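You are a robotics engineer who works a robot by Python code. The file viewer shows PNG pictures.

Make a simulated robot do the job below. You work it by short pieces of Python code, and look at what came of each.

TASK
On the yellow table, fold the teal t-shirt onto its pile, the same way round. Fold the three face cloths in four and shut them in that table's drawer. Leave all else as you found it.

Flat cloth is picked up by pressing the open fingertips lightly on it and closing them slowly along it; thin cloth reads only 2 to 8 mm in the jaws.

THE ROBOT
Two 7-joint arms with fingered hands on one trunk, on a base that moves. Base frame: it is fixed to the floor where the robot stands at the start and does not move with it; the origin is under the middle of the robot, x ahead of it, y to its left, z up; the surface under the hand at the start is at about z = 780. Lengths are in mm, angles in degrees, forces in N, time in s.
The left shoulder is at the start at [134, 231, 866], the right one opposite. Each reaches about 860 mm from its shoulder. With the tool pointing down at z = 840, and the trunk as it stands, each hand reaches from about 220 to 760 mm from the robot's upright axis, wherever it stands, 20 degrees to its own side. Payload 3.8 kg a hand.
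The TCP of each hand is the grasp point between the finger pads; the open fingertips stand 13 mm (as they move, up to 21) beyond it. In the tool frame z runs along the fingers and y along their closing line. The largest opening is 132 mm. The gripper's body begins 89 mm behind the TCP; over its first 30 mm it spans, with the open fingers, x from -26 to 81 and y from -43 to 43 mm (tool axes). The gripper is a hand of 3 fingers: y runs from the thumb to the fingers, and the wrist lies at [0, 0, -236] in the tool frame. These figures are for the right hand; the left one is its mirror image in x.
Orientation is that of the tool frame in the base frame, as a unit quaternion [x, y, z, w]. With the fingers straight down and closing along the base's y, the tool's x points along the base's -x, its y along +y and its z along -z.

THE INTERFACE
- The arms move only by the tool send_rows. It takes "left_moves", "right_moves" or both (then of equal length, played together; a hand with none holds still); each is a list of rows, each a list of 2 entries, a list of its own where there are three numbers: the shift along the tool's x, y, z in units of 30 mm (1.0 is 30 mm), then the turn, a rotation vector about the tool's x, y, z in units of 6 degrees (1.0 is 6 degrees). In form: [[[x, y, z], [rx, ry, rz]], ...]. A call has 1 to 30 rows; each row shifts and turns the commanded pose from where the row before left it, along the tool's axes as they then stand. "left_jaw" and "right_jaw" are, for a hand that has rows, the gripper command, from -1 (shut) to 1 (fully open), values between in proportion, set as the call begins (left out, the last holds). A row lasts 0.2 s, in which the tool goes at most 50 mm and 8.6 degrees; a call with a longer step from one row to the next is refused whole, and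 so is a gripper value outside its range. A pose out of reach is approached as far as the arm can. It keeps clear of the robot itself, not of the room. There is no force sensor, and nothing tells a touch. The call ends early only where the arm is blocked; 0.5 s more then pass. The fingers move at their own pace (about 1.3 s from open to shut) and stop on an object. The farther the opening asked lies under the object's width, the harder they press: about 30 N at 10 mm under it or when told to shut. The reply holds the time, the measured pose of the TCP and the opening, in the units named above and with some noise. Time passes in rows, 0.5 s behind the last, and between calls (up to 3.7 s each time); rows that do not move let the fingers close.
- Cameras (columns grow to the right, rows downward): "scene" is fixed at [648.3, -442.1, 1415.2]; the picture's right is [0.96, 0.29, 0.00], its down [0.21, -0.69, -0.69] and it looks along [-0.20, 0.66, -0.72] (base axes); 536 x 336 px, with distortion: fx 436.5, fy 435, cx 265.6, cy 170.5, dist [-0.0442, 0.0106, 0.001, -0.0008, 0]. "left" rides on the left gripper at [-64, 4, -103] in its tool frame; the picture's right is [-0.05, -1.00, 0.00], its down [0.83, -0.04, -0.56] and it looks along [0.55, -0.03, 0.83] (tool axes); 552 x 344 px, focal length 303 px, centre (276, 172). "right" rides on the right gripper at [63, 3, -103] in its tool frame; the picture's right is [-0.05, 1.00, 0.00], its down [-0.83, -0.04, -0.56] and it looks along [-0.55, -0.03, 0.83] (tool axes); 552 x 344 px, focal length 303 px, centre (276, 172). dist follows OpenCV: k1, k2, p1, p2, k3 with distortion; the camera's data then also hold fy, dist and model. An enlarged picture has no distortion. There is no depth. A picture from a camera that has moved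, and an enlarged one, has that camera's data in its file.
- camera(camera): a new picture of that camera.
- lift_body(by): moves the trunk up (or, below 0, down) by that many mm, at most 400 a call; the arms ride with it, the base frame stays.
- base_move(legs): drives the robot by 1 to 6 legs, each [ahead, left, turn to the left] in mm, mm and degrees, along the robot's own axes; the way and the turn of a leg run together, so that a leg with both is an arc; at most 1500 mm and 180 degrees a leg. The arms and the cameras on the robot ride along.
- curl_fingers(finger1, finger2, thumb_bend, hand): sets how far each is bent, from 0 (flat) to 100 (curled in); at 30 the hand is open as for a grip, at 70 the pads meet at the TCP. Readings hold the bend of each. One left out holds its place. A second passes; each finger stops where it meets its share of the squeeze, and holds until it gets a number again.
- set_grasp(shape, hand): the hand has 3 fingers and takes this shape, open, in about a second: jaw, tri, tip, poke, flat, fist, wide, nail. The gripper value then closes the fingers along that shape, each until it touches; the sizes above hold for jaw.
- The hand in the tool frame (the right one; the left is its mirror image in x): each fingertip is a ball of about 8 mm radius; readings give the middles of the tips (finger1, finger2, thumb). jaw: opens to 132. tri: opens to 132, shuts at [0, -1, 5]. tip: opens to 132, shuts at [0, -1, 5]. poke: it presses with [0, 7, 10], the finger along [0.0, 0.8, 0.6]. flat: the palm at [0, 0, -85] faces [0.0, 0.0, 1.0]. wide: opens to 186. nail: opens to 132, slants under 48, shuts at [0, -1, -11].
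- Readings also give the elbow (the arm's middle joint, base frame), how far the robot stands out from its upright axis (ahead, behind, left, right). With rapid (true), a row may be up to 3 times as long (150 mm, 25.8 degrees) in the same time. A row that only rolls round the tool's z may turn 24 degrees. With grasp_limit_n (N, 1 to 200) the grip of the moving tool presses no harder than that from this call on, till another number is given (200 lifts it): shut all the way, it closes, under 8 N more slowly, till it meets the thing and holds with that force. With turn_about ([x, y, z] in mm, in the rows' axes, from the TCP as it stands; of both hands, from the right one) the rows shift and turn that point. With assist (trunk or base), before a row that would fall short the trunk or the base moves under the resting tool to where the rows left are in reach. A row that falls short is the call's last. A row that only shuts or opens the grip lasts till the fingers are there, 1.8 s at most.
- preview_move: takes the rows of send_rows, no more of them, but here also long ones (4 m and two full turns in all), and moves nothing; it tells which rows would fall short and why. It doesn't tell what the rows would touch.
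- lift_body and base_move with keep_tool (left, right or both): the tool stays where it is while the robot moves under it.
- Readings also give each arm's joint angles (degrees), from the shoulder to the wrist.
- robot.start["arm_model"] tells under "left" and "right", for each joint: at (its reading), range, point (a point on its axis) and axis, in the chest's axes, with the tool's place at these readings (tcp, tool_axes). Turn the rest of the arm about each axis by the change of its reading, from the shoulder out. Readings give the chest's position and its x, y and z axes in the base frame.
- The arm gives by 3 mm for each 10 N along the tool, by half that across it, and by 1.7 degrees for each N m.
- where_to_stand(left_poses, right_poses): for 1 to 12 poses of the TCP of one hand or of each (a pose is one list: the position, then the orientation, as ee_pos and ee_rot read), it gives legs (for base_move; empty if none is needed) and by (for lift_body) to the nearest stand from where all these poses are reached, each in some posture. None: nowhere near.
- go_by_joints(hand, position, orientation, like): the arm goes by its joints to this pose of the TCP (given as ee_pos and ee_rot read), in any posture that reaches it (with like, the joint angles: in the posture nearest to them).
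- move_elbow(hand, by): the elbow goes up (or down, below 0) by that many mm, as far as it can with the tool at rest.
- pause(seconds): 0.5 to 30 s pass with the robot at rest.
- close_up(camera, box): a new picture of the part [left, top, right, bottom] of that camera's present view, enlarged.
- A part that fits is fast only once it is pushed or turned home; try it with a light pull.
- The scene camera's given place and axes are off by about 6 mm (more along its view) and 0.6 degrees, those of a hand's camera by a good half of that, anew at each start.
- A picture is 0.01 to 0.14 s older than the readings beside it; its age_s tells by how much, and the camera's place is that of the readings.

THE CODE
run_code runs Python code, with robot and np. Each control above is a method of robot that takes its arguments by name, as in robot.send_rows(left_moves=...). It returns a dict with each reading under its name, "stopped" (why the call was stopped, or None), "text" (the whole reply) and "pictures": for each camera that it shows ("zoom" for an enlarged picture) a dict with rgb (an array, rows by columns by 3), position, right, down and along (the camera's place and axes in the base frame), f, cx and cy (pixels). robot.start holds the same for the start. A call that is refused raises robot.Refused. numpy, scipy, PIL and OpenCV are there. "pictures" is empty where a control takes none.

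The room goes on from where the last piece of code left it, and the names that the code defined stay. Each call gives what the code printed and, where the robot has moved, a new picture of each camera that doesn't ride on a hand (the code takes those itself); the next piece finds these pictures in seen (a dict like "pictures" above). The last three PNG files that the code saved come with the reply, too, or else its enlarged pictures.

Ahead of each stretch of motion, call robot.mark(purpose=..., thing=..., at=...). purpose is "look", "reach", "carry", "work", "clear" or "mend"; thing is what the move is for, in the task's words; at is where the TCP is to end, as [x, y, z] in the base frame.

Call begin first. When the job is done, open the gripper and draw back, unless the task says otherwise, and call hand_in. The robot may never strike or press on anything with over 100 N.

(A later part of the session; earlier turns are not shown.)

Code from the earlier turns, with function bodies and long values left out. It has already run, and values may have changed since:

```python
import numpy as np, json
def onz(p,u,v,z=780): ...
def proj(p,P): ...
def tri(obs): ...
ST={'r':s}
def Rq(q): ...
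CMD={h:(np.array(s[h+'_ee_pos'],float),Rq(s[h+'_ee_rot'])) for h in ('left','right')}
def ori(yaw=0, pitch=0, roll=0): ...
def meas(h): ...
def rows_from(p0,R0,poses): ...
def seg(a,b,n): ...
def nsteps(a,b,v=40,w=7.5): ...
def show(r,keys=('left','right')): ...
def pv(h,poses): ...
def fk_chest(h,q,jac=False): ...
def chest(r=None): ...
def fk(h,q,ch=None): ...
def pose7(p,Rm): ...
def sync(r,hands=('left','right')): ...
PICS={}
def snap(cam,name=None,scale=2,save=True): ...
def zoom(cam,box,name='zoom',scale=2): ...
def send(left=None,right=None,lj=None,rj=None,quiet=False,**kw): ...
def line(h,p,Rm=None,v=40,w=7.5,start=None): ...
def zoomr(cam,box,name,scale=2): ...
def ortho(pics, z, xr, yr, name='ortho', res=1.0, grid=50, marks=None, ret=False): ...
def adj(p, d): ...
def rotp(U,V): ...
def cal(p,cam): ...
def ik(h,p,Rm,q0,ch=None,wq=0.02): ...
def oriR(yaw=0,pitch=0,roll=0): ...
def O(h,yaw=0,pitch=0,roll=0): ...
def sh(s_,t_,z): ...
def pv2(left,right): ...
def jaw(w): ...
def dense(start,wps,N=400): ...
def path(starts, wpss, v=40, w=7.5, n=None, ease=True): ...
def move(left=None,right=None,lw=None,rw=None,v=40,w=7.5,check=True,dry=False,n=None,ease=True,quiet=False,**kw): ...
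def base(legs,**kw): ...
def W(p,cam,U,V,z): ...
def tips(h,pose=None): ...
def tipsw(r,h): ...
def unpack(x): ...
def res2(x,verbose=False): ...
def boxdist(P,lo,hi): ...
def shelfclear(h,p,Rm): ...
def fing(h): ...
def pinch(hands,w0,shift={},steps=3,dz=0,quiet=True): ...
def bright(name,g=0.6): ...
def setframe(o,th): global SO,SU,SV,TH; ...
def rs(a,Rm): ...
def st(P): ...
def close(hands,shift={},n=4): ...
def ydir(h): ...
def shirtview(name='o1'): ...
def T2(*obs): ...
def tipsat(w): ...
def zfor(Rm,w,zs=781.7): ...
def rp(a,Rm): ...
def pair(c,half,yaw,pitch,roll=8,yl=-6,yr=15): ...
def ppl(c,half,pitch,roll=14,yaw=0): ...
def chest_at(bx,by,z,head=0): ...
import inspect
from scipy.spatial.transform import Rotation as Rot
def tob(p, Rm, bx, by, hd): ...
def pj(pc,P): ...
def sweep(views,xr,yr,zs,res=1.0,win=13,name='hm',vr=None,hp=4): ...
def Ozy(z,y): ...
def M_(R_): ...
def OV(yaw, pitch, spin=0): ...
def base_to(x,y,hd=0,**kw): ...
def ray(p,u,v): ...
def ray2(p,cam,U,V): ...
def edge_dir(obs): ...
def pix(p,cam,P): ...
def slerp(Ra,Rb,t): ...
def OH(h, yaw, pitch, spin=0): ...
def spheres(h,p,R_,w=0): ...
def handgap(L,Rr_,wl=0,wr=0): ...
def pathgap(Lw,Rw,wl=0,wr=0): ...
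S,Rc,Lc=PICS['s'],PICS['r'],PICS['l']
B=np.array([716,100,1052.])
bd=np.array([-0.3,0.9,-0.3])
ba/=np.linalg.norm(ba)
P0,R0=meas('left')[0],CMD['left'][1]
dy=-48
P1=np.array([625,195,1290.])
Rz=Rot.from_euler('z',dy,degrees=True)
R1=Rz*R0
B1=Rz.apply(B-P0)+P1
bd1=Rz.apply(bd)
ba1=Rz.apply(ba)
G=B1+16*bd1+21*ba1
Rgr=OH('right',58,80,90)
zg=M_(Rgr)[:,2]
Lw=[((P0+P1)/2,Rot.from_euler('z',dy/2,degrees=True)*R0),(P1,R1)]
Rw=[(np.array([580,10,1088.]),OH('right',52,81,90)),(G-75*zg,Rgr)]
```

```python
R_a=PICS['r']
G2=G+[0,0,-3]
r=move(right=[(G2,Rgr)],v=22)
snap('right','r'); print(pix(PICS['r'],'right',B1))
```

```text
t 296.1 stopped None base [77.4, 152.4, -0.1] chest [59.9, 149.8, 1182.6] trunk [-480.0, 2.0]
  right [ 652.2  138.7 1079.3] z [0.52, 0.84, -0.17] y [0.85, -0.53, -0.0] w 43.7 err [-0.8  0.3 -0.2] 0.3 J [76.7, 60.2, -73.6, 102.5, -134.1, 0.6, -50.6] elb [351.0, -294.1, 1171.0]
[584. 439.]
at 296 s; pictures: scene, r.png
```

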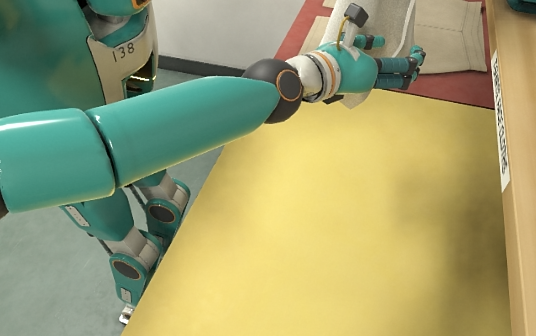

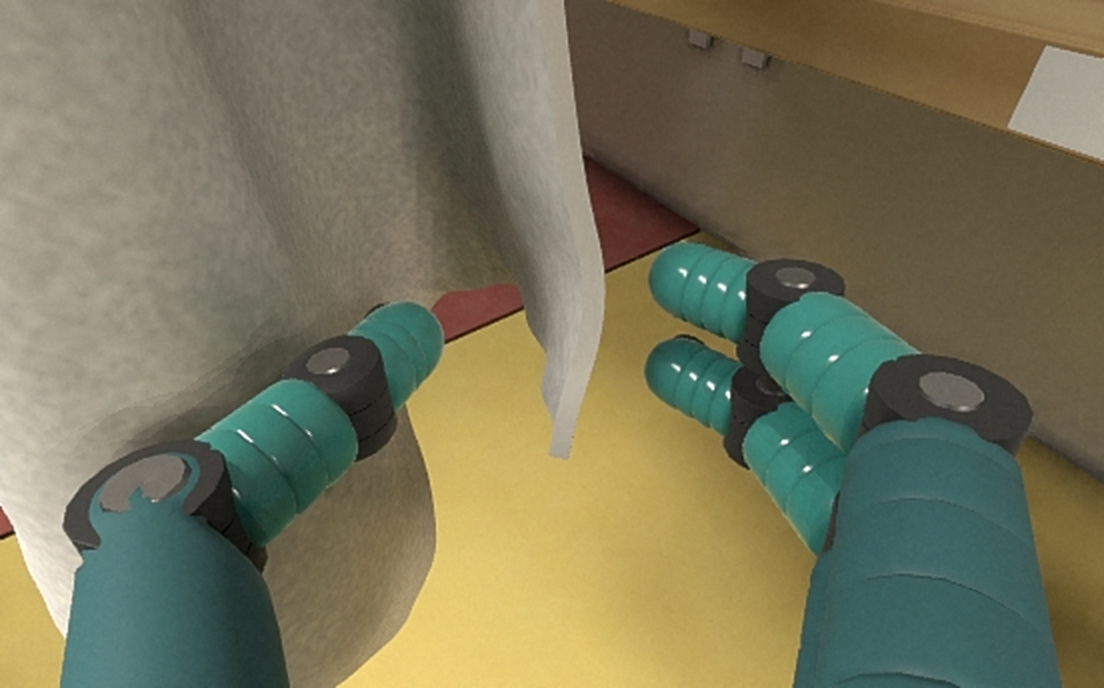

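```python
Bq,res=T2((R_a,'right',560,297),(PICS['r'],'right',560,458)); print(Bq,res, Rgr.inv().apply(Bq-G2))
r=send(right=[(G2,Rgr)],rj=-1); print(fing('right'))
print(np.linalg.norm(meas('left')[0]-meas('right')[0]))
snap('right','r')
```

```text
[ 644.   121.2 1060.6] [0.7394984770971497, 0.7394984770972758] [-22.    1.5 -15.8]
t 302.1 stopped None base [77.4, 152.4, -0.1] chest [59.9, 149.8, 1182.6] trunk [-480.0, 2.0]
  right [ 652.1  138.3 1079.4] z [0.52, 0.84, -0.17] y [0.85, -0.53, -0.0] w 0.0 err [-0.9 -0.1 -0.1] 0.2 J [76.6, 60.3, -73.5, 102.5, -134.2, 0.7, -50.6] elb [351.0, -294.1, 1171.0]
([[11.9, 9.6, 5.2], [-11.6, 9.8, 6.2], [0.0, -5.7, 4.8]], [68.0, 68.0, 70.0])
219.98459036941642
at 302 s; pictures: scene, r.png
```

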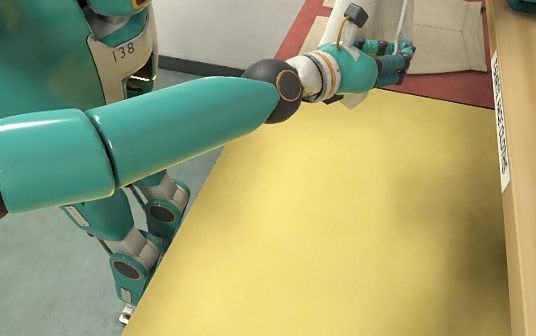

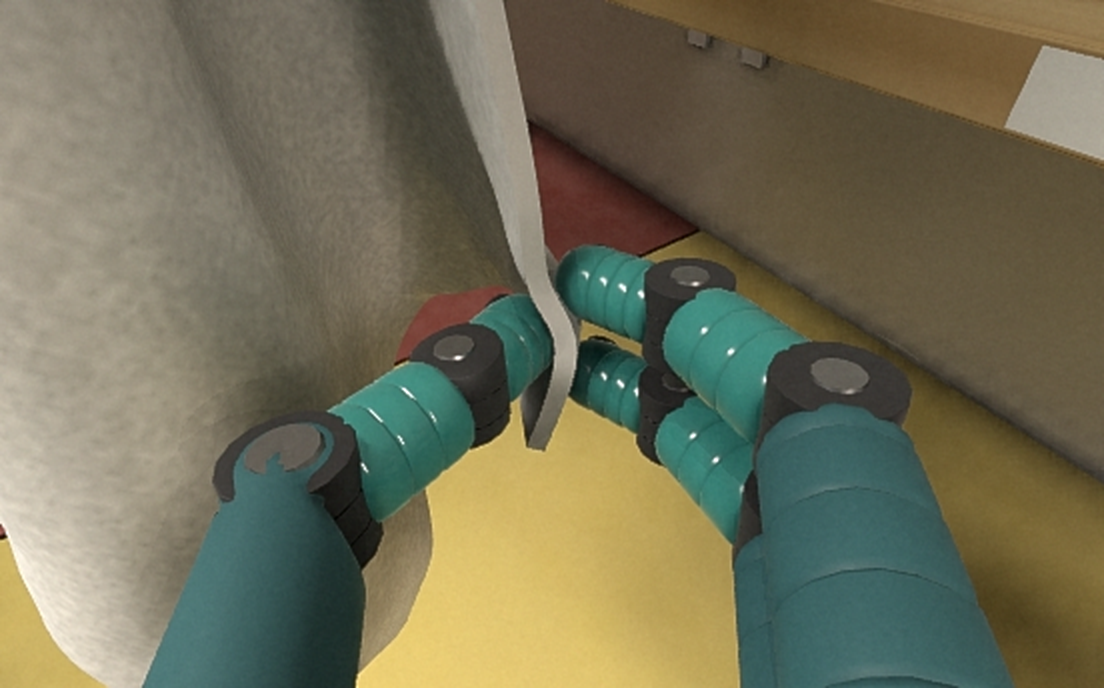

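```python
def pair(x,z,yc=170,half=109,pr=5,yl=-58,pl=52,sl=0):
    return (np.array([x,yc+half,z],float),OH('left',yl,pl,sl)),(np.array([x,yc-half,z],float),OH('right',0,pr,0))
def mid(t):
    l0,r0=CMD['left'],CMD['right']; l1,r1=pair(635,1075,pr=15)
    c=(1-t)*(l0[0]+r0[0])/2+t*(l1[0]+r1[0])/2
    d=(1-t)*(l0[0]-r0[0])+t*(l1[0]-r1[0]); d*=107/np.linalg.norm(d)
    return (c+d,slerp(l0[1],l1[1],t)),(c-d,slerp(r0[1],r1[1],t))
for yl,sl in ((-58,0),(-58,12),(-50,0),(-65,20)):
    W_=[mid(0.33),mid(0.66),pair(635,1075,pr=15,yl=yl,sl=sl),pair(600,1000,pr=10,yl=yl,sl=sl),pair(500,925,yl=yl,sl=sl),pair(570,900,yl=yl,sl=sl),pair(625,815,pr=0,yl=yl,sl=sl)]
    print(yl,sl,end=' ')
    try: move(left=[w[0] for w in W_],right=[w[1] for w in W_],v=45,w=8,dry=True)
    except Exception as e: print(e)
```

```text
-58 0 PREVIEW 21 rows: left hand would fall short: row 3, 4, 5, 6, 7, 8, 9, 10, 11 (row 3: joint 7 at its end (1 is at the shoulder); short by 18.0 mm and 1.0 degrees; another posture of the arm reaches the last pose; with assist the robot looks for a place from which the rows are in reach)
-58 12 PREVIEW 21 rows: left hand would fall short: row 3, 4, 5, 6, 7 (row 3: joint 7 at its end (1 is at the shoulder); short by 18.0 mm and 1.0 degrees; another posture of the arm reaches the last pose; with assist the robot looks for a place from which the rows are in reach)
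-50 0 PREVIEW 21 rows: left hand would fall short: row 3, 4, 5, 6, 7 (row 3: joint 7 at its end (1 is at the shoulder); short by 18.0 mm and 1.0 degrees; another posture of the arm reaches the last pose; with assist the robot looks for a place from which the rows are in reach)
-65 20 PREVIEW 21 rows: left hand would fall short: row 3, 4, 5, 6, 7, 8, 20, 21 (row 3: joint 7 at its end (1 is at the shoulder); short by 18.0 mm and 1.0 degrees; another posture of the arm reaches the last pose; with assist the robot looks for a place from which the rows are in reach)
at 306 s; pictures: scene
```

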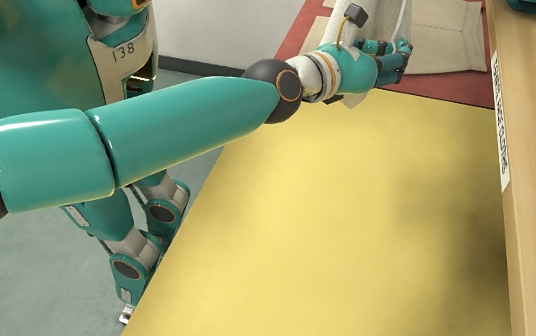

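```python
def mid2(t,Rl_):
    a,b=mid(t); return (a[0],Rl_),b
for yl,pl,sl in ((-45,52,0),(-40,52,0),(-45,52,15),(-35,50,0)):
    kw=dict(yl=yl,pl=pl,sl=sl)
    W_=[mid2(0.33,OH('left',-40,56,sl*0.7)),mid2(0.66,OH('left',min(yl,-40),54,sl)),pair(635,1075,pr=15,**kw),pair(600,1000,pr=10,**kw),pair(500,925,**kw),pair(570,900,**kw),pair(625,815,pr=0,**kw)]
    print(yl,pl,sl,end=' ')
    try: move(left=[w[0] for w in W_],right=[w[1] for w in W_],v=45,w=8,dry=True)
    except Exception as e: print(e)
```

```text
-45 52 0 PREVIEW 21 rows: every row is in reach
-40 52 0 PREVIEW 21 rows: every row is in reach
-45 52 15 PREVIEW 21 rows: every row is in reach
-35 50 0 PREVIEW 21 rows: every row is in reach
at 310 s; pictures: scene
```

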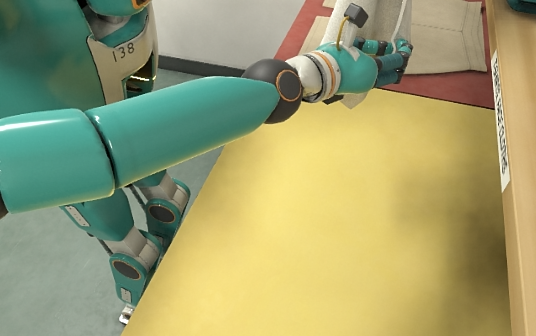

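```python
PHI=12
def pairf(x,z,yc=170,half=108,pr=5,yl=-46,pl=52,sl=5,phi=None):
    phi=PHI if phi is None else phi
    Rz=Rot.from_euler('z',phi,degrees=True); c0=np.array([560,yc,0.])
    f=lambda v: c0+Rz.apply(np.array(v,float))
    return (f([x-560,half,z]),OH('left',yl,pl,sl)),(f([x-560,-half,z]),OH('right',phi,pr,0))
def mid3(t,end,Rl_):
    l0,r0=CMD['left'],CMD['right']; l1,r1=end
    c=(1-t)*(l0[0]+r0[0])/2+t*(l1[0]+r1[0])/2
    d=(1-t)*(l0[0]-r0[0])+t*(l1[0]-r1[0]); d*=106/np.linalg.norm(d)
    return (c+d,Rl_),(c-d,slerp(r0[1],r1[1],t))
e=pairf(620,1070,pr=15)
W_=[mid3(0.33,e,OH('left',-41,56,3)),mid3(0.66,e,OH('left',-44,54,5)),e,pairf(590,1000,pr=10),pairf(490,925),pairf(560,900),pairf(612,815,pr=0)]
move(left=[w[0] for w in W_],right=[w[1] for w in W_],v=45,w=8,dry=True)
print(pathgap([w[0] for w in W_],[w[1] for w in W_]))
robot.mark(purpose='work',thing='the white face cloth: first fold',at=[round(v) for v in W_[-1][1][0]])
r=move(left=[w[0] for w in W_[:3]],right=[w[1] for w in W_[:3]],v=25,w=7)
snap('scene','s'); snap('left','l'); snap('right','r')
```

```text
PREVIEW 21 rows: every row is in reach
[(145, 214), (141, 211), (140, 212), (138, 207), (141, 206), (148, 212), (138, 209), (132, 211), (129, 216), (129, 216), (129, 216), (129, 216), (129, 216), (129, 216), (129, 216), (129, 216), (129, 216), (129, 216), (128, 216), (129, 216), (129, 216)]
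t 318.9 stopped None base [77.4, 152.4, -0.1] chest [60.3, 149.7, 1182.2] trunk [-480.0, 2.0]
  left [ 594.3  286.7 1070.2] z [0.55, -0.57, -0.61] y [0.49, -0.38, 0.79] w 0.0 err [-1.9 -1.4  0.2] 0.3 J [74.9, 78.7, -60.5, 119.0, -99.6, 38.4, -156.4] elb [280.8, 656.9, 1218.0]
  right [ 640.    76.3 1070.5] z [0.25, 0.06, -0.97] y [0.94, 0.21, 0.26] w 0.0 err [-1.1 -0.5  0.5] 0.4 J [105.2, 44.6, -77.8, 81.2, -86.9, 81.9, -132.6] elb [402.9, -177.0, 1280.0]
at 320 s; pictures: scene, s.png, l.png, r.png
```

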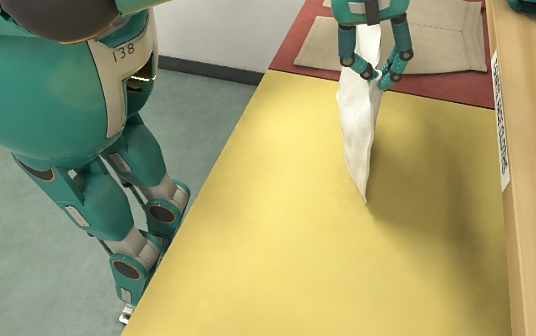

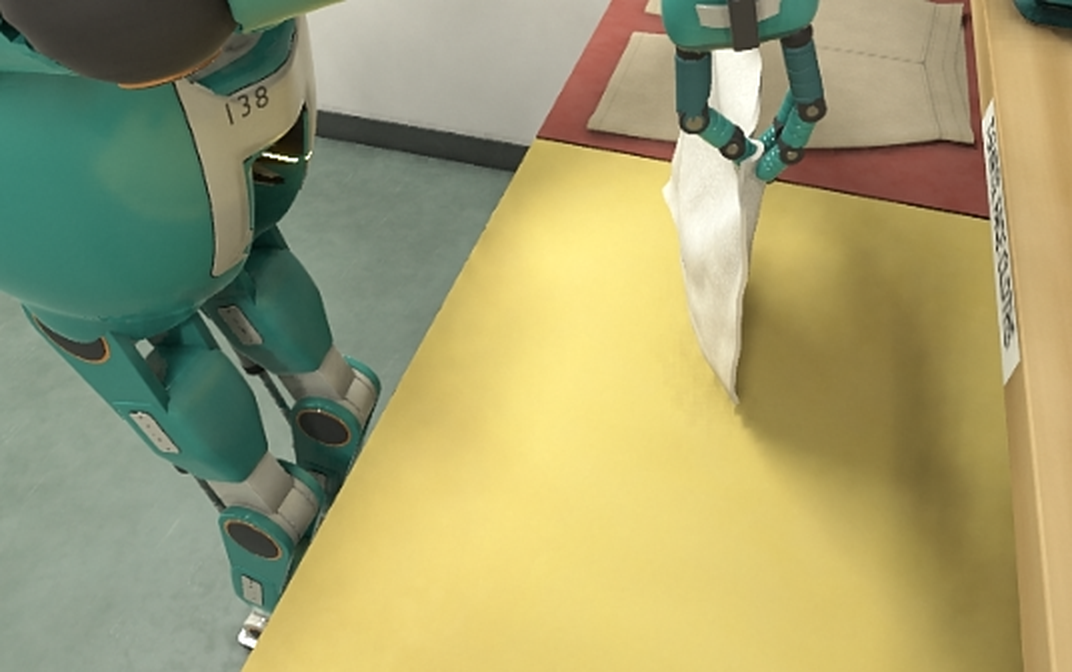

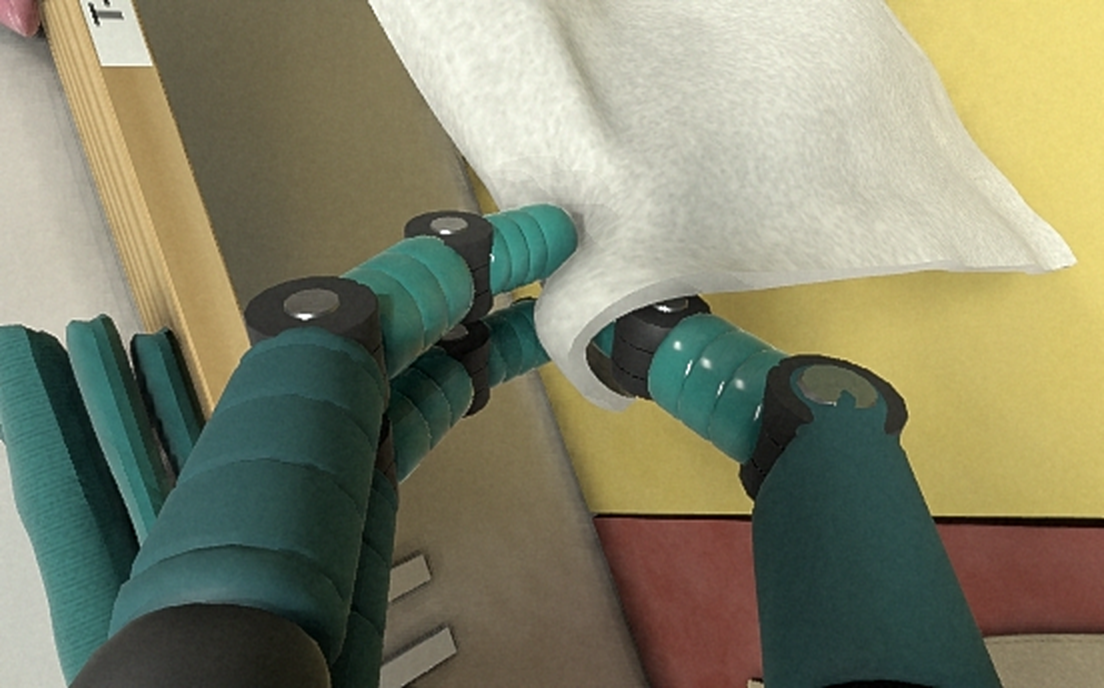

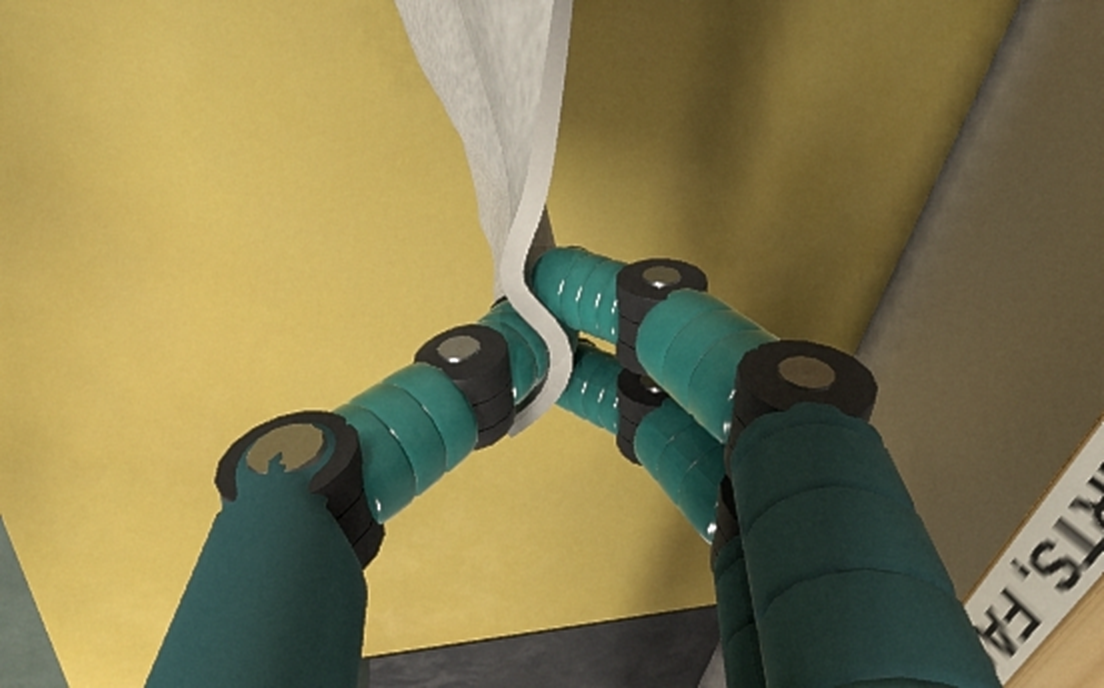

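```python
S,Lc=PICS['s'],PICS['l']
E_,res=T2((S,'scene',663,192),(Lc,'left',1074,262)); print('E',E_,res,np.linalg.norm(E_-meas('left')[0]))
for z in (800,815,830): print(W(S,'scene',737,405,z))
W_=[pairf(605,1035,pr=12),pairf(570,995,pr=9),pairf(525,955),pairf(492,925)]
r=move(left=[w[0] for w in W_],right=[w[1] for w in W_],v=18)
snap('scene','s'); snap('left','l'); snap('right','r')
```

```text
E [562.4 322.3 851.2] [10.561239151791378, 10.561239151791543] 224.16835968344395
[672.   88.5 800. ]
[671.2  75.5 815. ]
[670.5  62.5 830. ]
t 323.5 stopped None base [77.4, 152.4, -0.1] chest [60.0, 149.7, 1182.5] trunk [-480.0, 2.0]
  left [469.  260.8 925.6] z [0.55, -0.57, -0.61] y [0.49, -0.38, 0.79] w 0.0 err [-2.  -0.7  0.6] 0.2 J [45.2, 73.8, -59.1, 139.8, -150.3, 41.1, -127.1] elb [238.9, 673.0, 1117.0]
  right [514.9  49.9 924.2] z [0.09, 0.02, -1.0] y [0.97, 0.21, 0.09] w 0.0 err [-1.  -0.3 -0.8] 0.3 J [93.0, 50.9, -84.6, 107.4, -92.6, 75.1, -115.6] elb [392.8, -229.1, 1223.1]
at 324 s; pictures: scene, s.png, l.png, r.png
```

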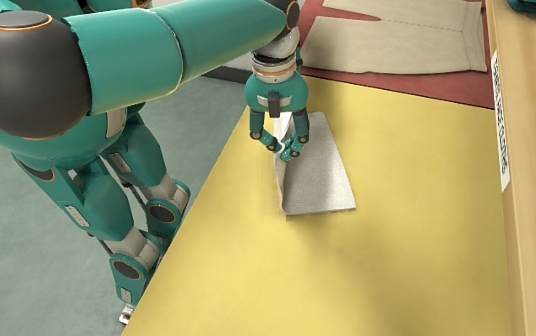

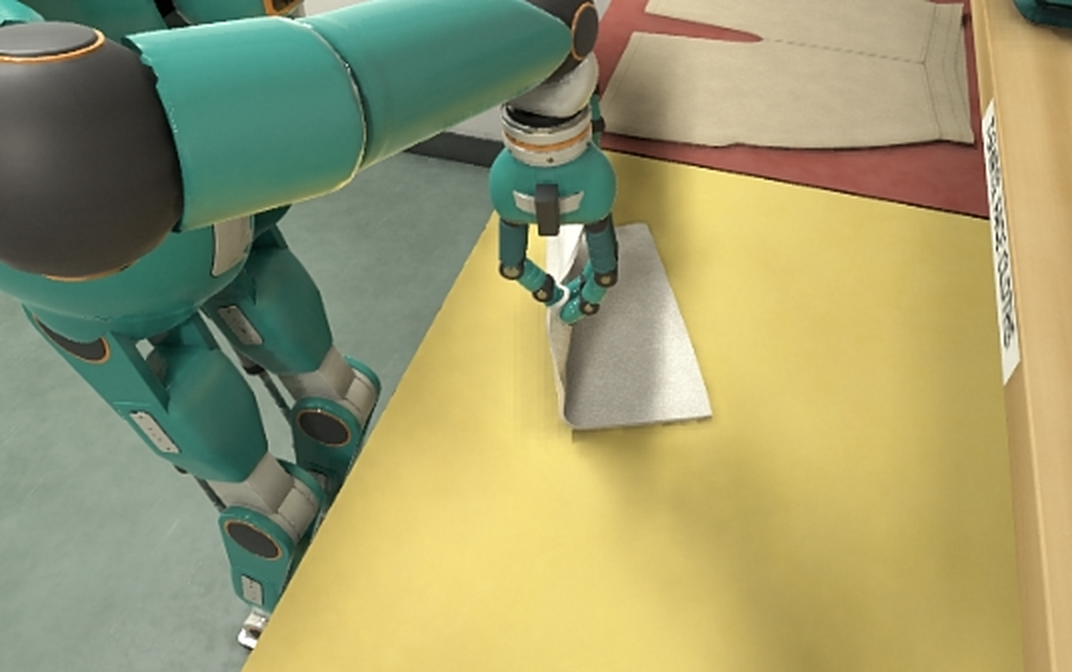

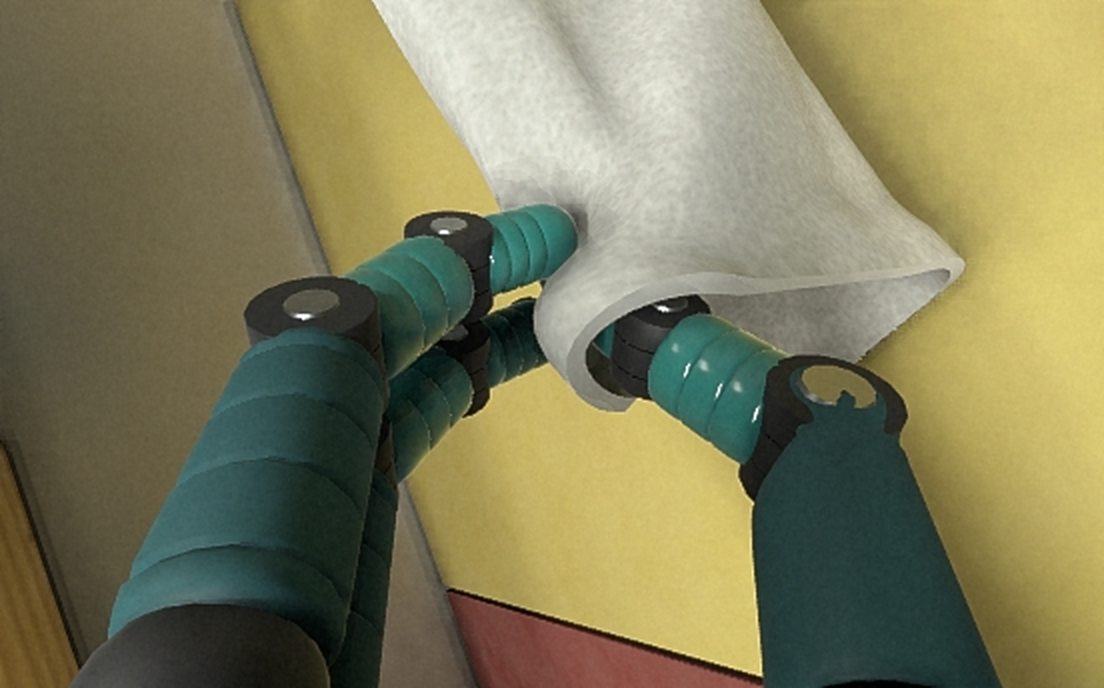

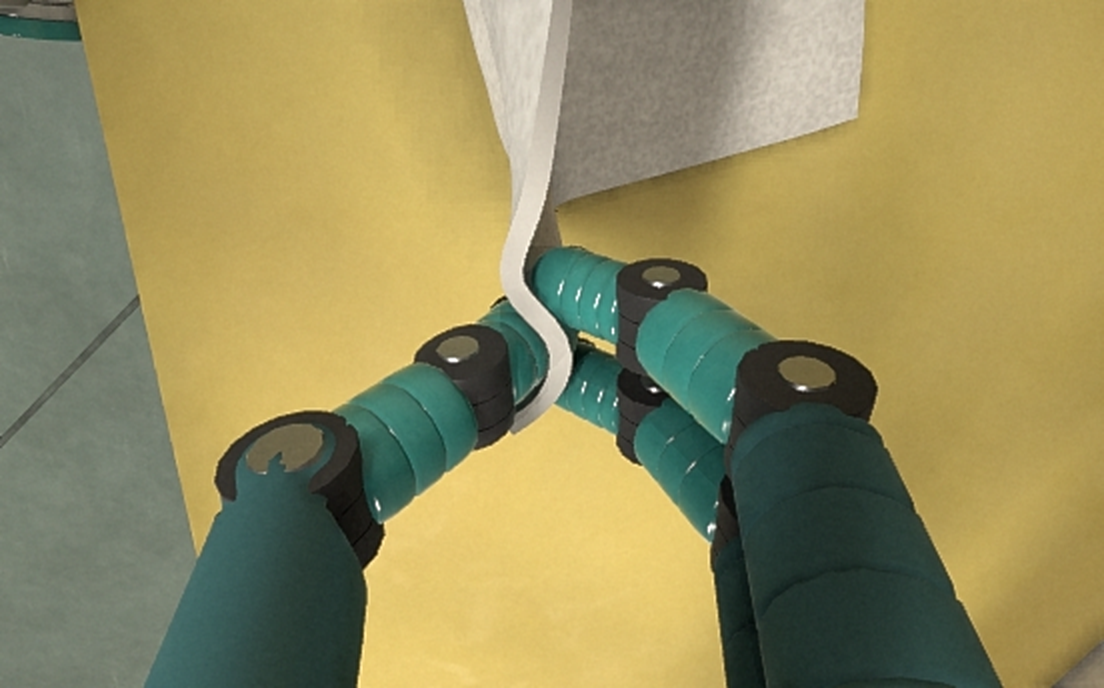

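```python
S,Lc,Rc=PICS['s'],PICS['l'],PICS['r']
D_=W(S,'scene',711,416,785); D2=W(Rc,'right',857,118,785); E_=W(S,'scene',645,223,785)
print(D_,D2,E_,np.linalg.norm(D_-E_),np.degrees(np.arctan2(*(E_-D_)[[1,0]])))
print(W(S,'scene',572,428,785),W(Rc,'right',560,205,785),W(Lc,'left',860,360,785),W(Lc,'left',945,285,785))
```

```text
[651.5  81.3 785. ] [651.4  82.  785. ] [534.4 340.2 785. ] 284.14414311718497 114.32249097821634
[532.4  30.6 785. ] [535.4  29.4 785. ] [496.5 307.  785. ] [459.9 289.  785. ]
at 324 s; pictures: none, as the robot has not moved
```

```python
def frame(D,E):
    v=(E-D)[:2]; L=np.linalg.norm(v); v=np.append(v/L,0); u=np.array([v[1],-v[0],0]); return u,v,L
D_=np.array([651.5,81.5,0]); E_=np.array([534.4,340.2,0]); u,v,Ls=frame(D_,E_); phi=np.degrees(np.arctan2(u[1],u[0]))
def fp(du_l,dv_l,zl,du_r,dv_r,zr,pl=50,pr=0,yl=-50,ph=None):
    return (E_+u*du_l-v*dv_l+[0,0,zl],OH('left',yl,pl,5)),(D_+u*du_r+v*dv_r+[0,0,zr],OH('right',phi if ph is None else ph,pr,0))
W_=[fp(-78,38,905,-98,27,915,pl=51,pr=3,yl=-47,ph=17),fp(-55,31,870,-60,26,877,pl=48,ph=22),fp(-34,28,838,-37,26,835,pl=46)]
Wend=fp(-26,27,816,-30,26,806,pl=45)
move(left=[w[0] for w in W_+[Wend]],right=[w[1] for w in W_+[Wend]],v=18,dry=True)
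r=move(left=[w[0] for w in W_],right=[w[1] for w in W_],v=16)
snap('scene','s'); snap('left','l'); snap('right','r')
```

```text
PREVIEW 11 rows: every row is in reach
t 328.1 stopped None base [77.4, 152.4, -0.1] chest [59.9, 149.7, 1182.5] trunk [-480.0, 2.0]
  left [514.  296.5 839. ] z [0.46, -0.56, -0.69] y [0.51, -0.48, 0.72] w 0.0 err [-1.  -4.2  1. ] 0.5 J [51.1, 71.6, -72.0, 120.2, -136.9, 25.8, -145.9] elb [257.9, 662.2, 1116.9]
  right [604.6  93.9 834.6] z [-0.0, 0.01, -1.0] y [0.91, 0.41, 0.0] w 0.0 err [-2.5  4.  -0.4] 0.5 J [87.3, 29.4, -86.0, 67.6, -89.6, 73.5, -148.5] elb [420.9, -129.0, 1154.1]
at 329 s; pictures: scene, s.png, l.png, r.png
```

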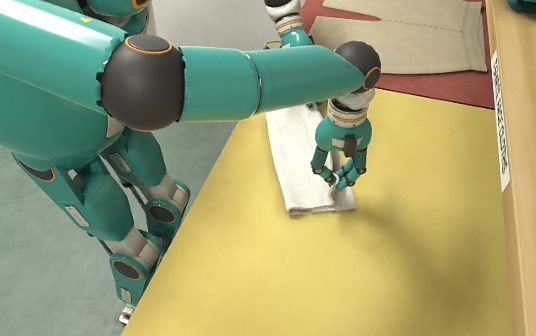

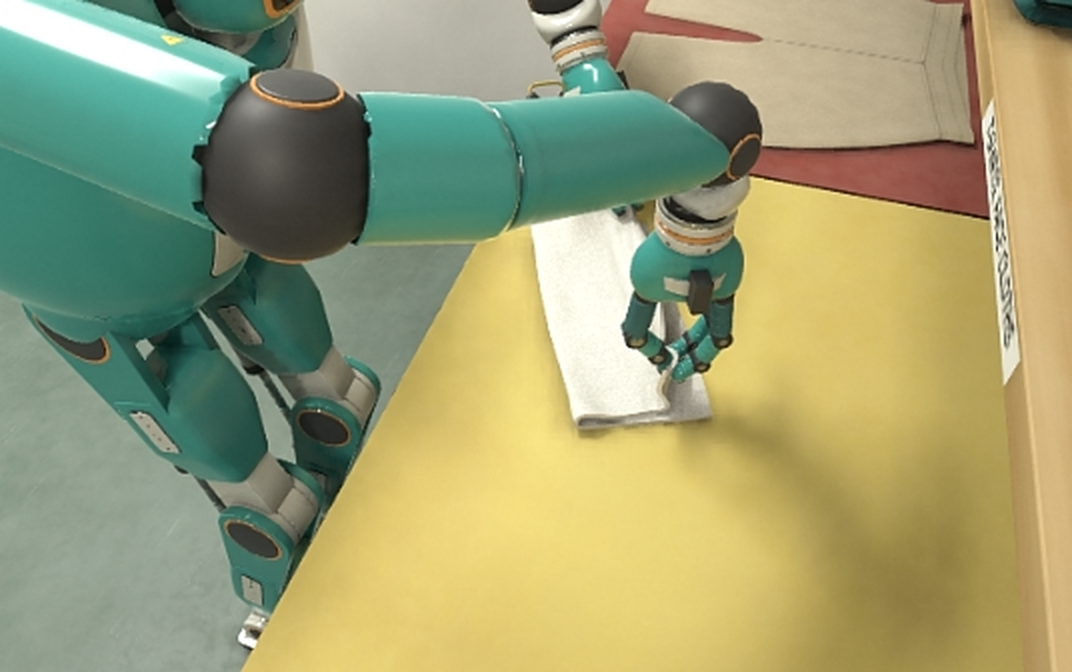

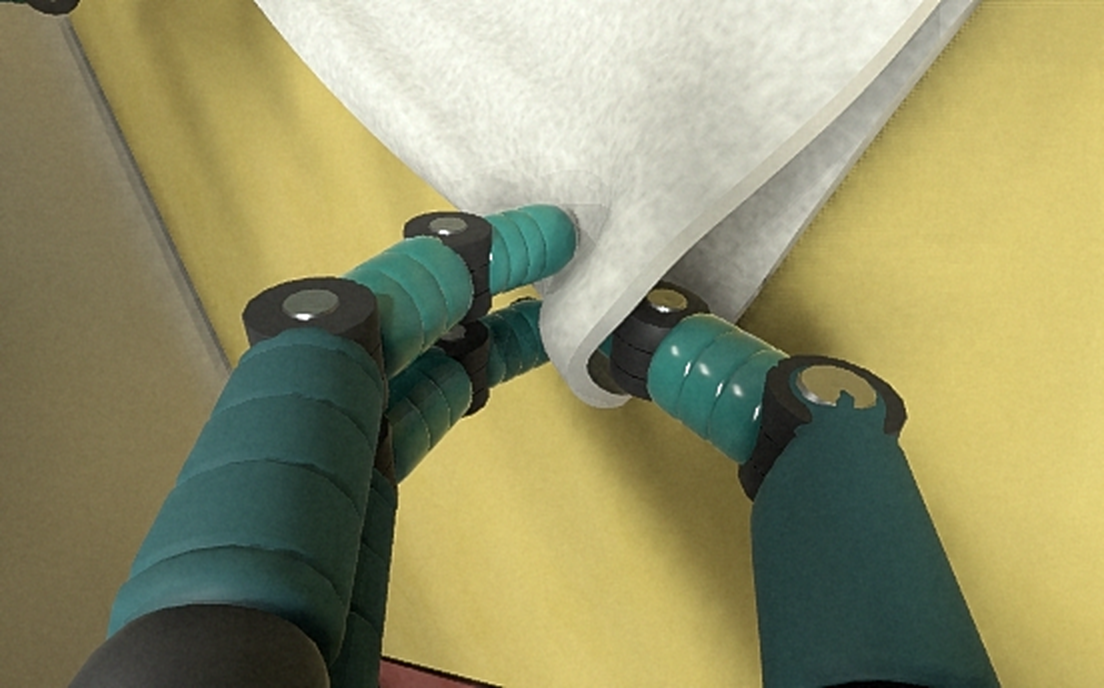

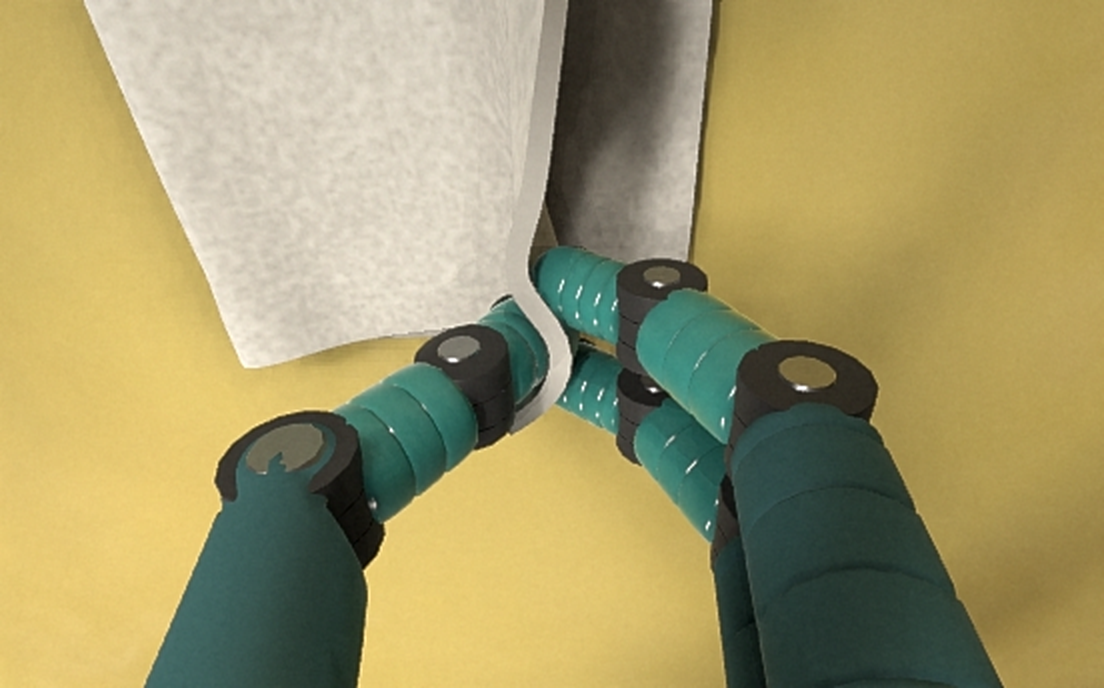

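```python
S,Lc,Rc=PICS['s'],PICS['l'],PICS['r']
def uv(P): d=np.array(P)-D_; return np.round([d@u,d@v,P[2]],1)
print('fold R',uv(W(S,'scene',576,420,790)),uv(W(Rc,'right',245,366,790)),uv(W(Rc,'right',88,3,792)))
print('fold mid/left',uv(W(S,'scene',545,310,792)),uv(W(S,'scene',531,230,792)))
print('D',uv(W(S,'scene',711,416,785)),'edge',uv(W(Rc,'right',711,5,785)),uv(W(Rc,'right',689,255,785)))
print('left side lower',uv(W(Lc,'left',975,3,785)),uv(W(Lc,'left',740,315,785)))
print('hands',uv(meas('left')[0]),uv(meas('right')[0]))
zoom('scene',[270,160,370,230],'z')
```

```text
fold R [-125.2    7.5  790. ] [-133.3   -4.3  790. ] [-135.2   93.2  792. ]
fold mid/left [-133.9  150.8  792. ] [-132.   279.8  792. ]
D [ -0.1  -0.2 785. ] edge [  1.6  85.8 785. ] [  1.3  23.6 785. ]
left side lower [-107.3  269.5  785. ] [-27.8 269.6 785. ]
hands [-36.6 252.6 839. ] [-37.6  30.6 834.6]
at 329 s; pictures: z.png
```

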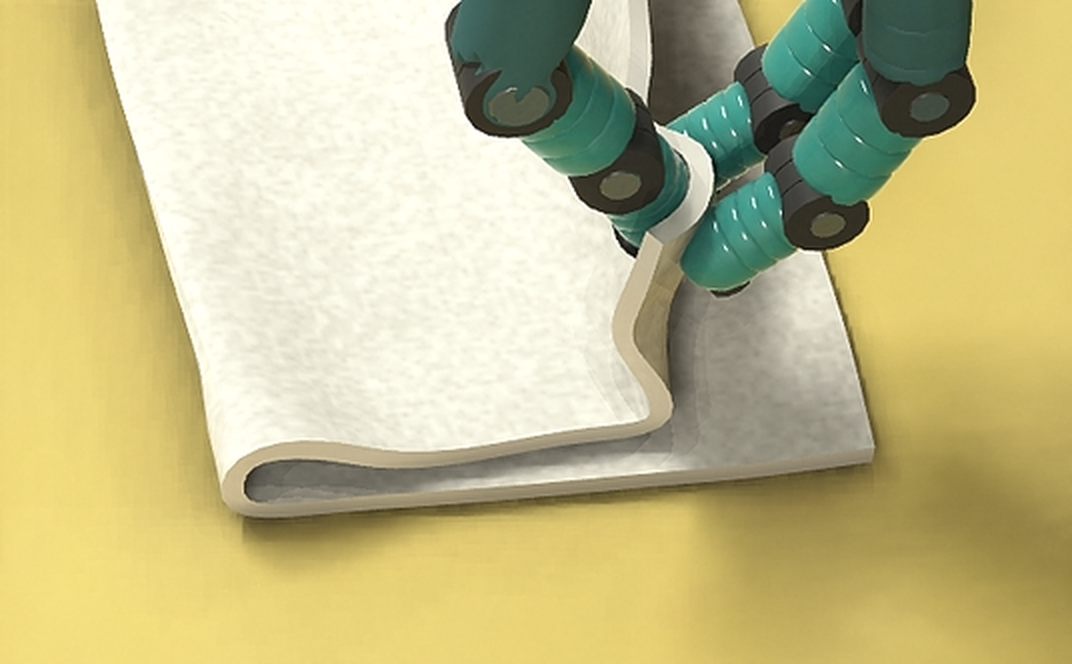

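```python
w1=fp(-27,34,826,-30,31,820,pl=45); w2=fp(-21,34,816,-22,31,807,pl=44,pr=-6)
r=move(left=[w1[0],w2[0]],right=[w1[1],w2[1]],v=12)
robot.mark(purpose='clear',thing='the white face cloth',at=[600,60,900])
zl_=M_(w2[0][1])[:,2]
L=[w2[0],w2[0],(w2[0][0]+v*6+[0,0,3],w2[0][1]),(w2[0][0]+v*18+u*3+[0,0,7],w2[0][1]),(w2[0][0]+v*34+u*5+[0,0,14],w2[0][1])]
Rr_=[w2[1],(w2[1][0]+u*3,w2[1][1]),(w2[1][0]+u*8+[0,0,2],w2[1][1]),(w2[1][0]+u*13+[0,0,6],w2[1][1]),(w2[1][0]+u*18+[0,0,18],w2[1][1])]
r=send(left=L,right=Rr_,lj=jaw(30),rj=jaw(36))
snap('scene','s'); snap('left','l'); snap('right','r')
```

```text
t 330.7 stopped None base [77.4, 152.4, -0.1] chest [59.8, 149.9, 1182.5] trunk [-480.0, 2.0]
  left [527.2 299.5 816.5] z [0.45, -0.53, -0.72] y [0.53, -0.49, 0.69] w 0.0 err [-2.1 -1.1  0.5] 0.1 J [53.1, 68.7, -74.8, 115.1, -133.8, 25.7, -148.8] elb [271.0, 652.0, 1109.9]
  right [616.3 102.3 806.7] z [-0.1, -0.04, -0.99] y [0.9, 0.41, -0.11] w 0.0 err [-2.4  1.6 -0.3] 0.4 J [86.2, 18.3, -86.0, 46.6, -86.2, 78.4, -159.6] elb [419.1, -70.9, 1128.9]
t 332.8 stopped None base [77.4, 152.4, -0.1] chest [60.1, 149.9, 1182.3] trunk [-480.0, 2.0]
  left [517.6 333.2 829.8] z [0.45, -0.53, -0.72] y [0.53, -0.49, 0.69] w 31.6 err [-2.2 -0.4 -0.2] 0.1 J [55.4, 75.9, -78.5, 117.7, -129.6, 20.9, -151.4] elb [255.0, 670.1, 1141.8]
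  right [634.  108.4 824.7] z [-0.09, -0.04, -0.99] y [0.9, 0.41, -0.1] w 36.3 err [-1.1  0.3 -0.3] 0.2 J [88.4, 14.5, -85.0, 37.9, -85.1, 80.7, -164.3] elb [418.1, -47.1, 1134.8]
at 333 s; pictures: scene, s.png, l.png, r.png
```

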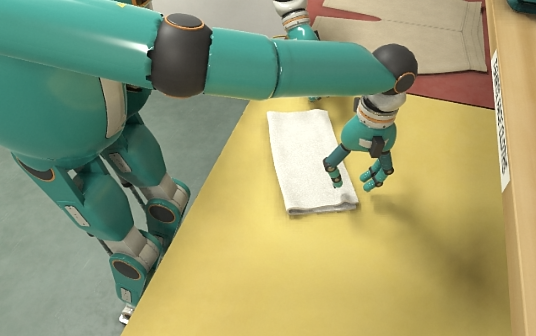

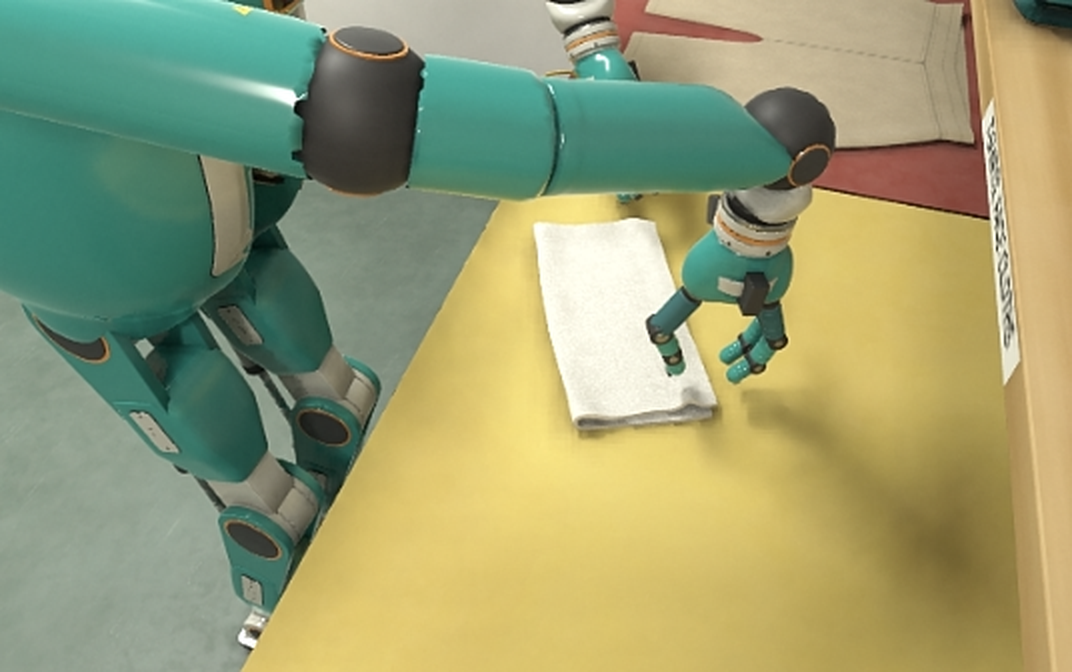

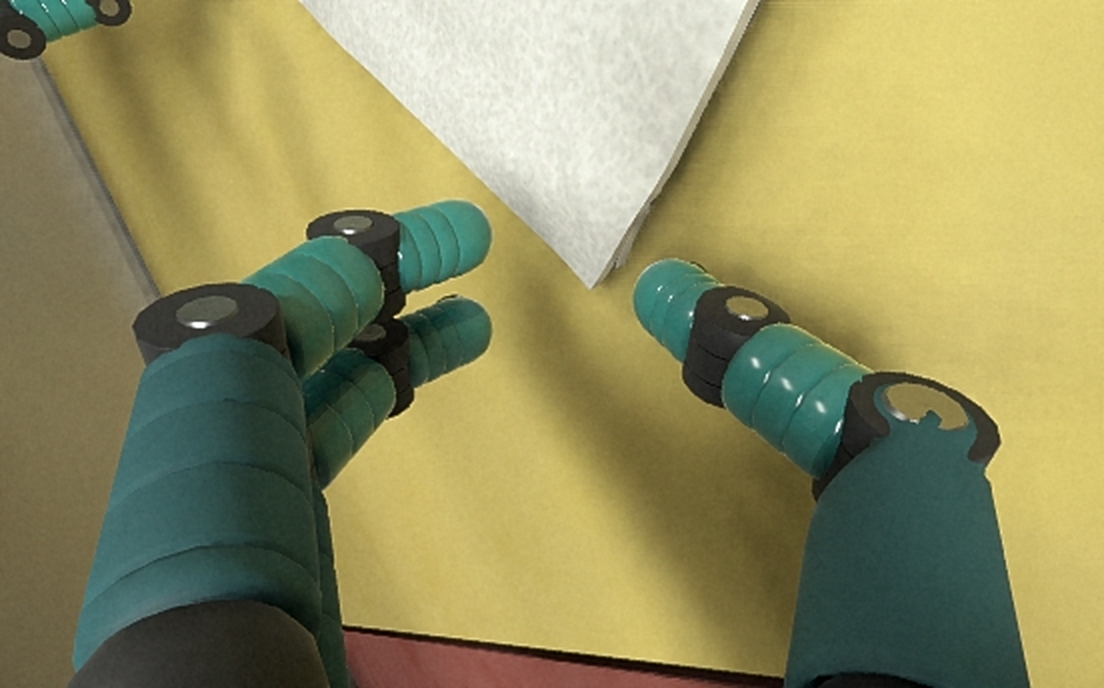

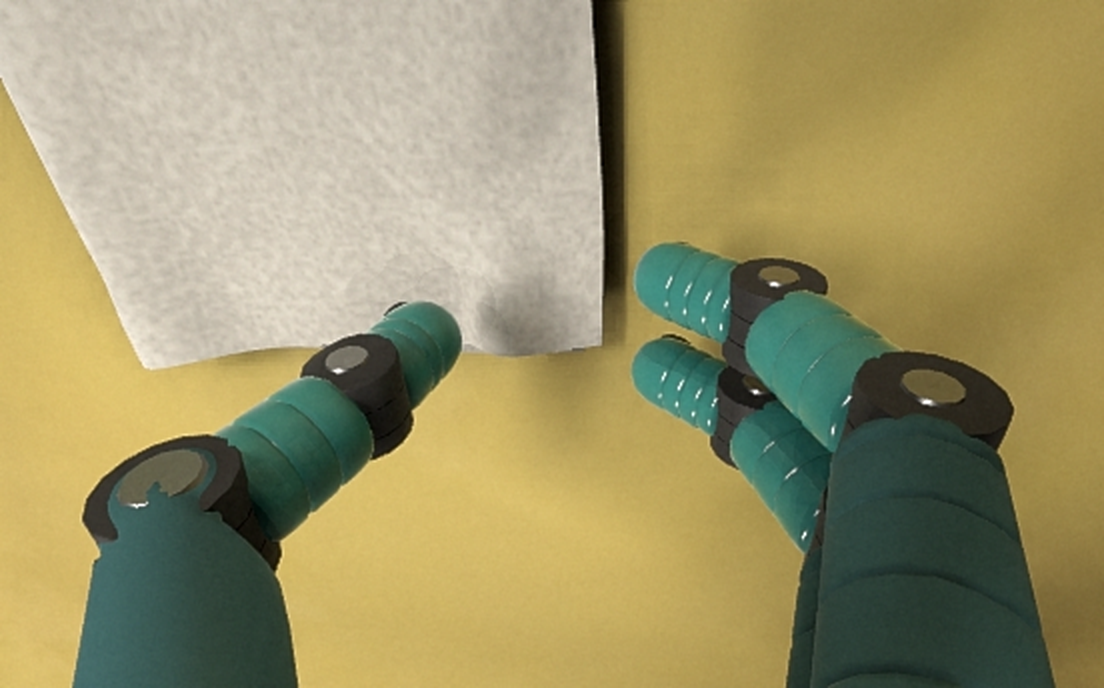

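```python
S,Lc,Rc=PICS['s'],PICS['l'],PICS['r']
zoom('scene',[270,160,370,230],'z')
for nm,obs in (('A',((S,'scene',654,221),(Lc,'left',593,288))),('B',((S,'scene',716,404),(Rc,'right',601,345))),('foldR',((S,'scene',574,417),(Rc,'right',146,367)))):
    P,res=T2(*obs); print(nm,P,uv(P),res)
for z in (790,795):
    print(z,'A',uv(W(Lc,'left',593,288,z)),uv(W(S,'scene',654,221,z)),'B',uv(W(Rc,'right',601,345,z)),uv(W(S,'scene',716,404,z)),'FL',uv(W(S,'scene',534,224,z)),'midR',uv(W(Rc,'right',300,347,z)),'left edge',uv(W(Lc,'left',750,3,z)))
print(uv(meas('left')[0]),uv(meas('right')[0]))
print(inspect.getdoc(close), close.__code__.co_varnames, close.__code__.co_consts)
```

```text
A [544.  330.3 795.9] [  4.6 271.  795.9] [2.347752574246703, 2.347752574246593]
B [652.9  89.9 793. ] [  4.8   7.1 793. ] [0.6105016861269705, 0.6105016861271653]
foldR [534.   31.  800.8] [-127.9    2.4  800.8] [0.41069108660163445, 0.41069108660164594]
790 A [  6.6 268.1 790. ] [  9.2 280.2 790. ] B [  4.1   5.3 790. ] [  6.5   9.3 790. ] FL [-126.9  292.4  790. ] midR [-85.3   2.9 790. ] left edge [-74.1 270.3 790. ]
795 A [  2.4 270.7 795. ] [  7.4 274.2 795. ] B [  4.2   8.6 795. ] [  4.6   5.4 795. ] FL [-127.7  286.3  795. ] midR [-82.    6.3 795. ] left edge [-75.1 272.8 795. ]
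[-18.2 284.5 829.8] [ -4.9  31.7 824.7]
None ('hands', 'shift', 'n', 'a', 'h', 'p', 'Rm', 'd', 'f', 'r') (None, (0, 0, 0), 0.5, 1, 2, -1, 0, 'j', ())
at 333 s; pictures: z.png
```

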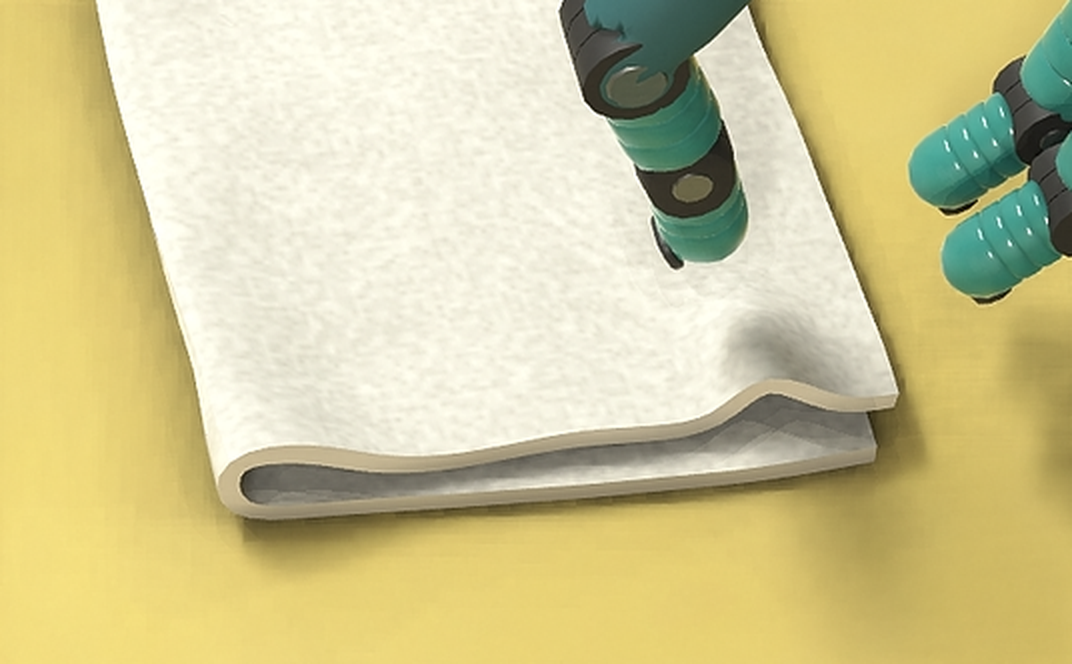

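```python
def Pw(a,b,z): return D_+u*a+v*b+np.array([0,0,z])
Rp=O('right',phi,0,10); print(np.round(M_(Rp),2), zfor(Rp,42))
robot.mark(purpose='reach',thing='the end of the half-folded white face cloth',at=[round(x) for x in Pw(-62,18,797)])
Rm_=slerp(CMD['right'][1],Rp,0.5)
Lw=[(np.array([505,385,880.]),OH('left',-47,46,15)),(np.array([520,470,1010.]),OH('left',-45,50,45))]
Rw=[(Pw(-35,22,850),Rm_),(Pw(-62,18,825),Rp)]
r=move(left=Lw,right=Rw,rw=42,lw=60,v=35,w=8)
snap('right','r'); snap('left','l')
```

```text
[[ 0.9  0.4 -0.1]
 [ 0.4 -0.9  0.2]
 [ 0.  -0.2 -1. ]] 799.6598359174021
t 336.1 stopped None base [77.4, 152.3, -0.1] chest [59.7, 149.6, 1182.6] trunk [-480.0, 2.0]
  left [ 517.6  469.3 1011. ] z [0.54, -0.54, -0.64] y [0.82, 0.18, 0.54] w 60.1 err [-2.4 -0.7  1. ] 0.2 J [8.8, 103.5, -13.6, 118.4, -55.2, 26.9, -172.0] elb [124.0, 706.0, 1248.1]
  right [587.   71.6 825. ] z [-0.07, 0.16, -0.98] y [0.41, -0.9, -0.17] w 41.3 err [-0.6 -0.7  0. ] 0.2 J [83.8, 37.0, -85.6, 72.9, -82.4, 67.8, -64.2] elb [410.9, -174.9, 1149.1]
at 336 s; pictures: scene, r.png, l.png
```

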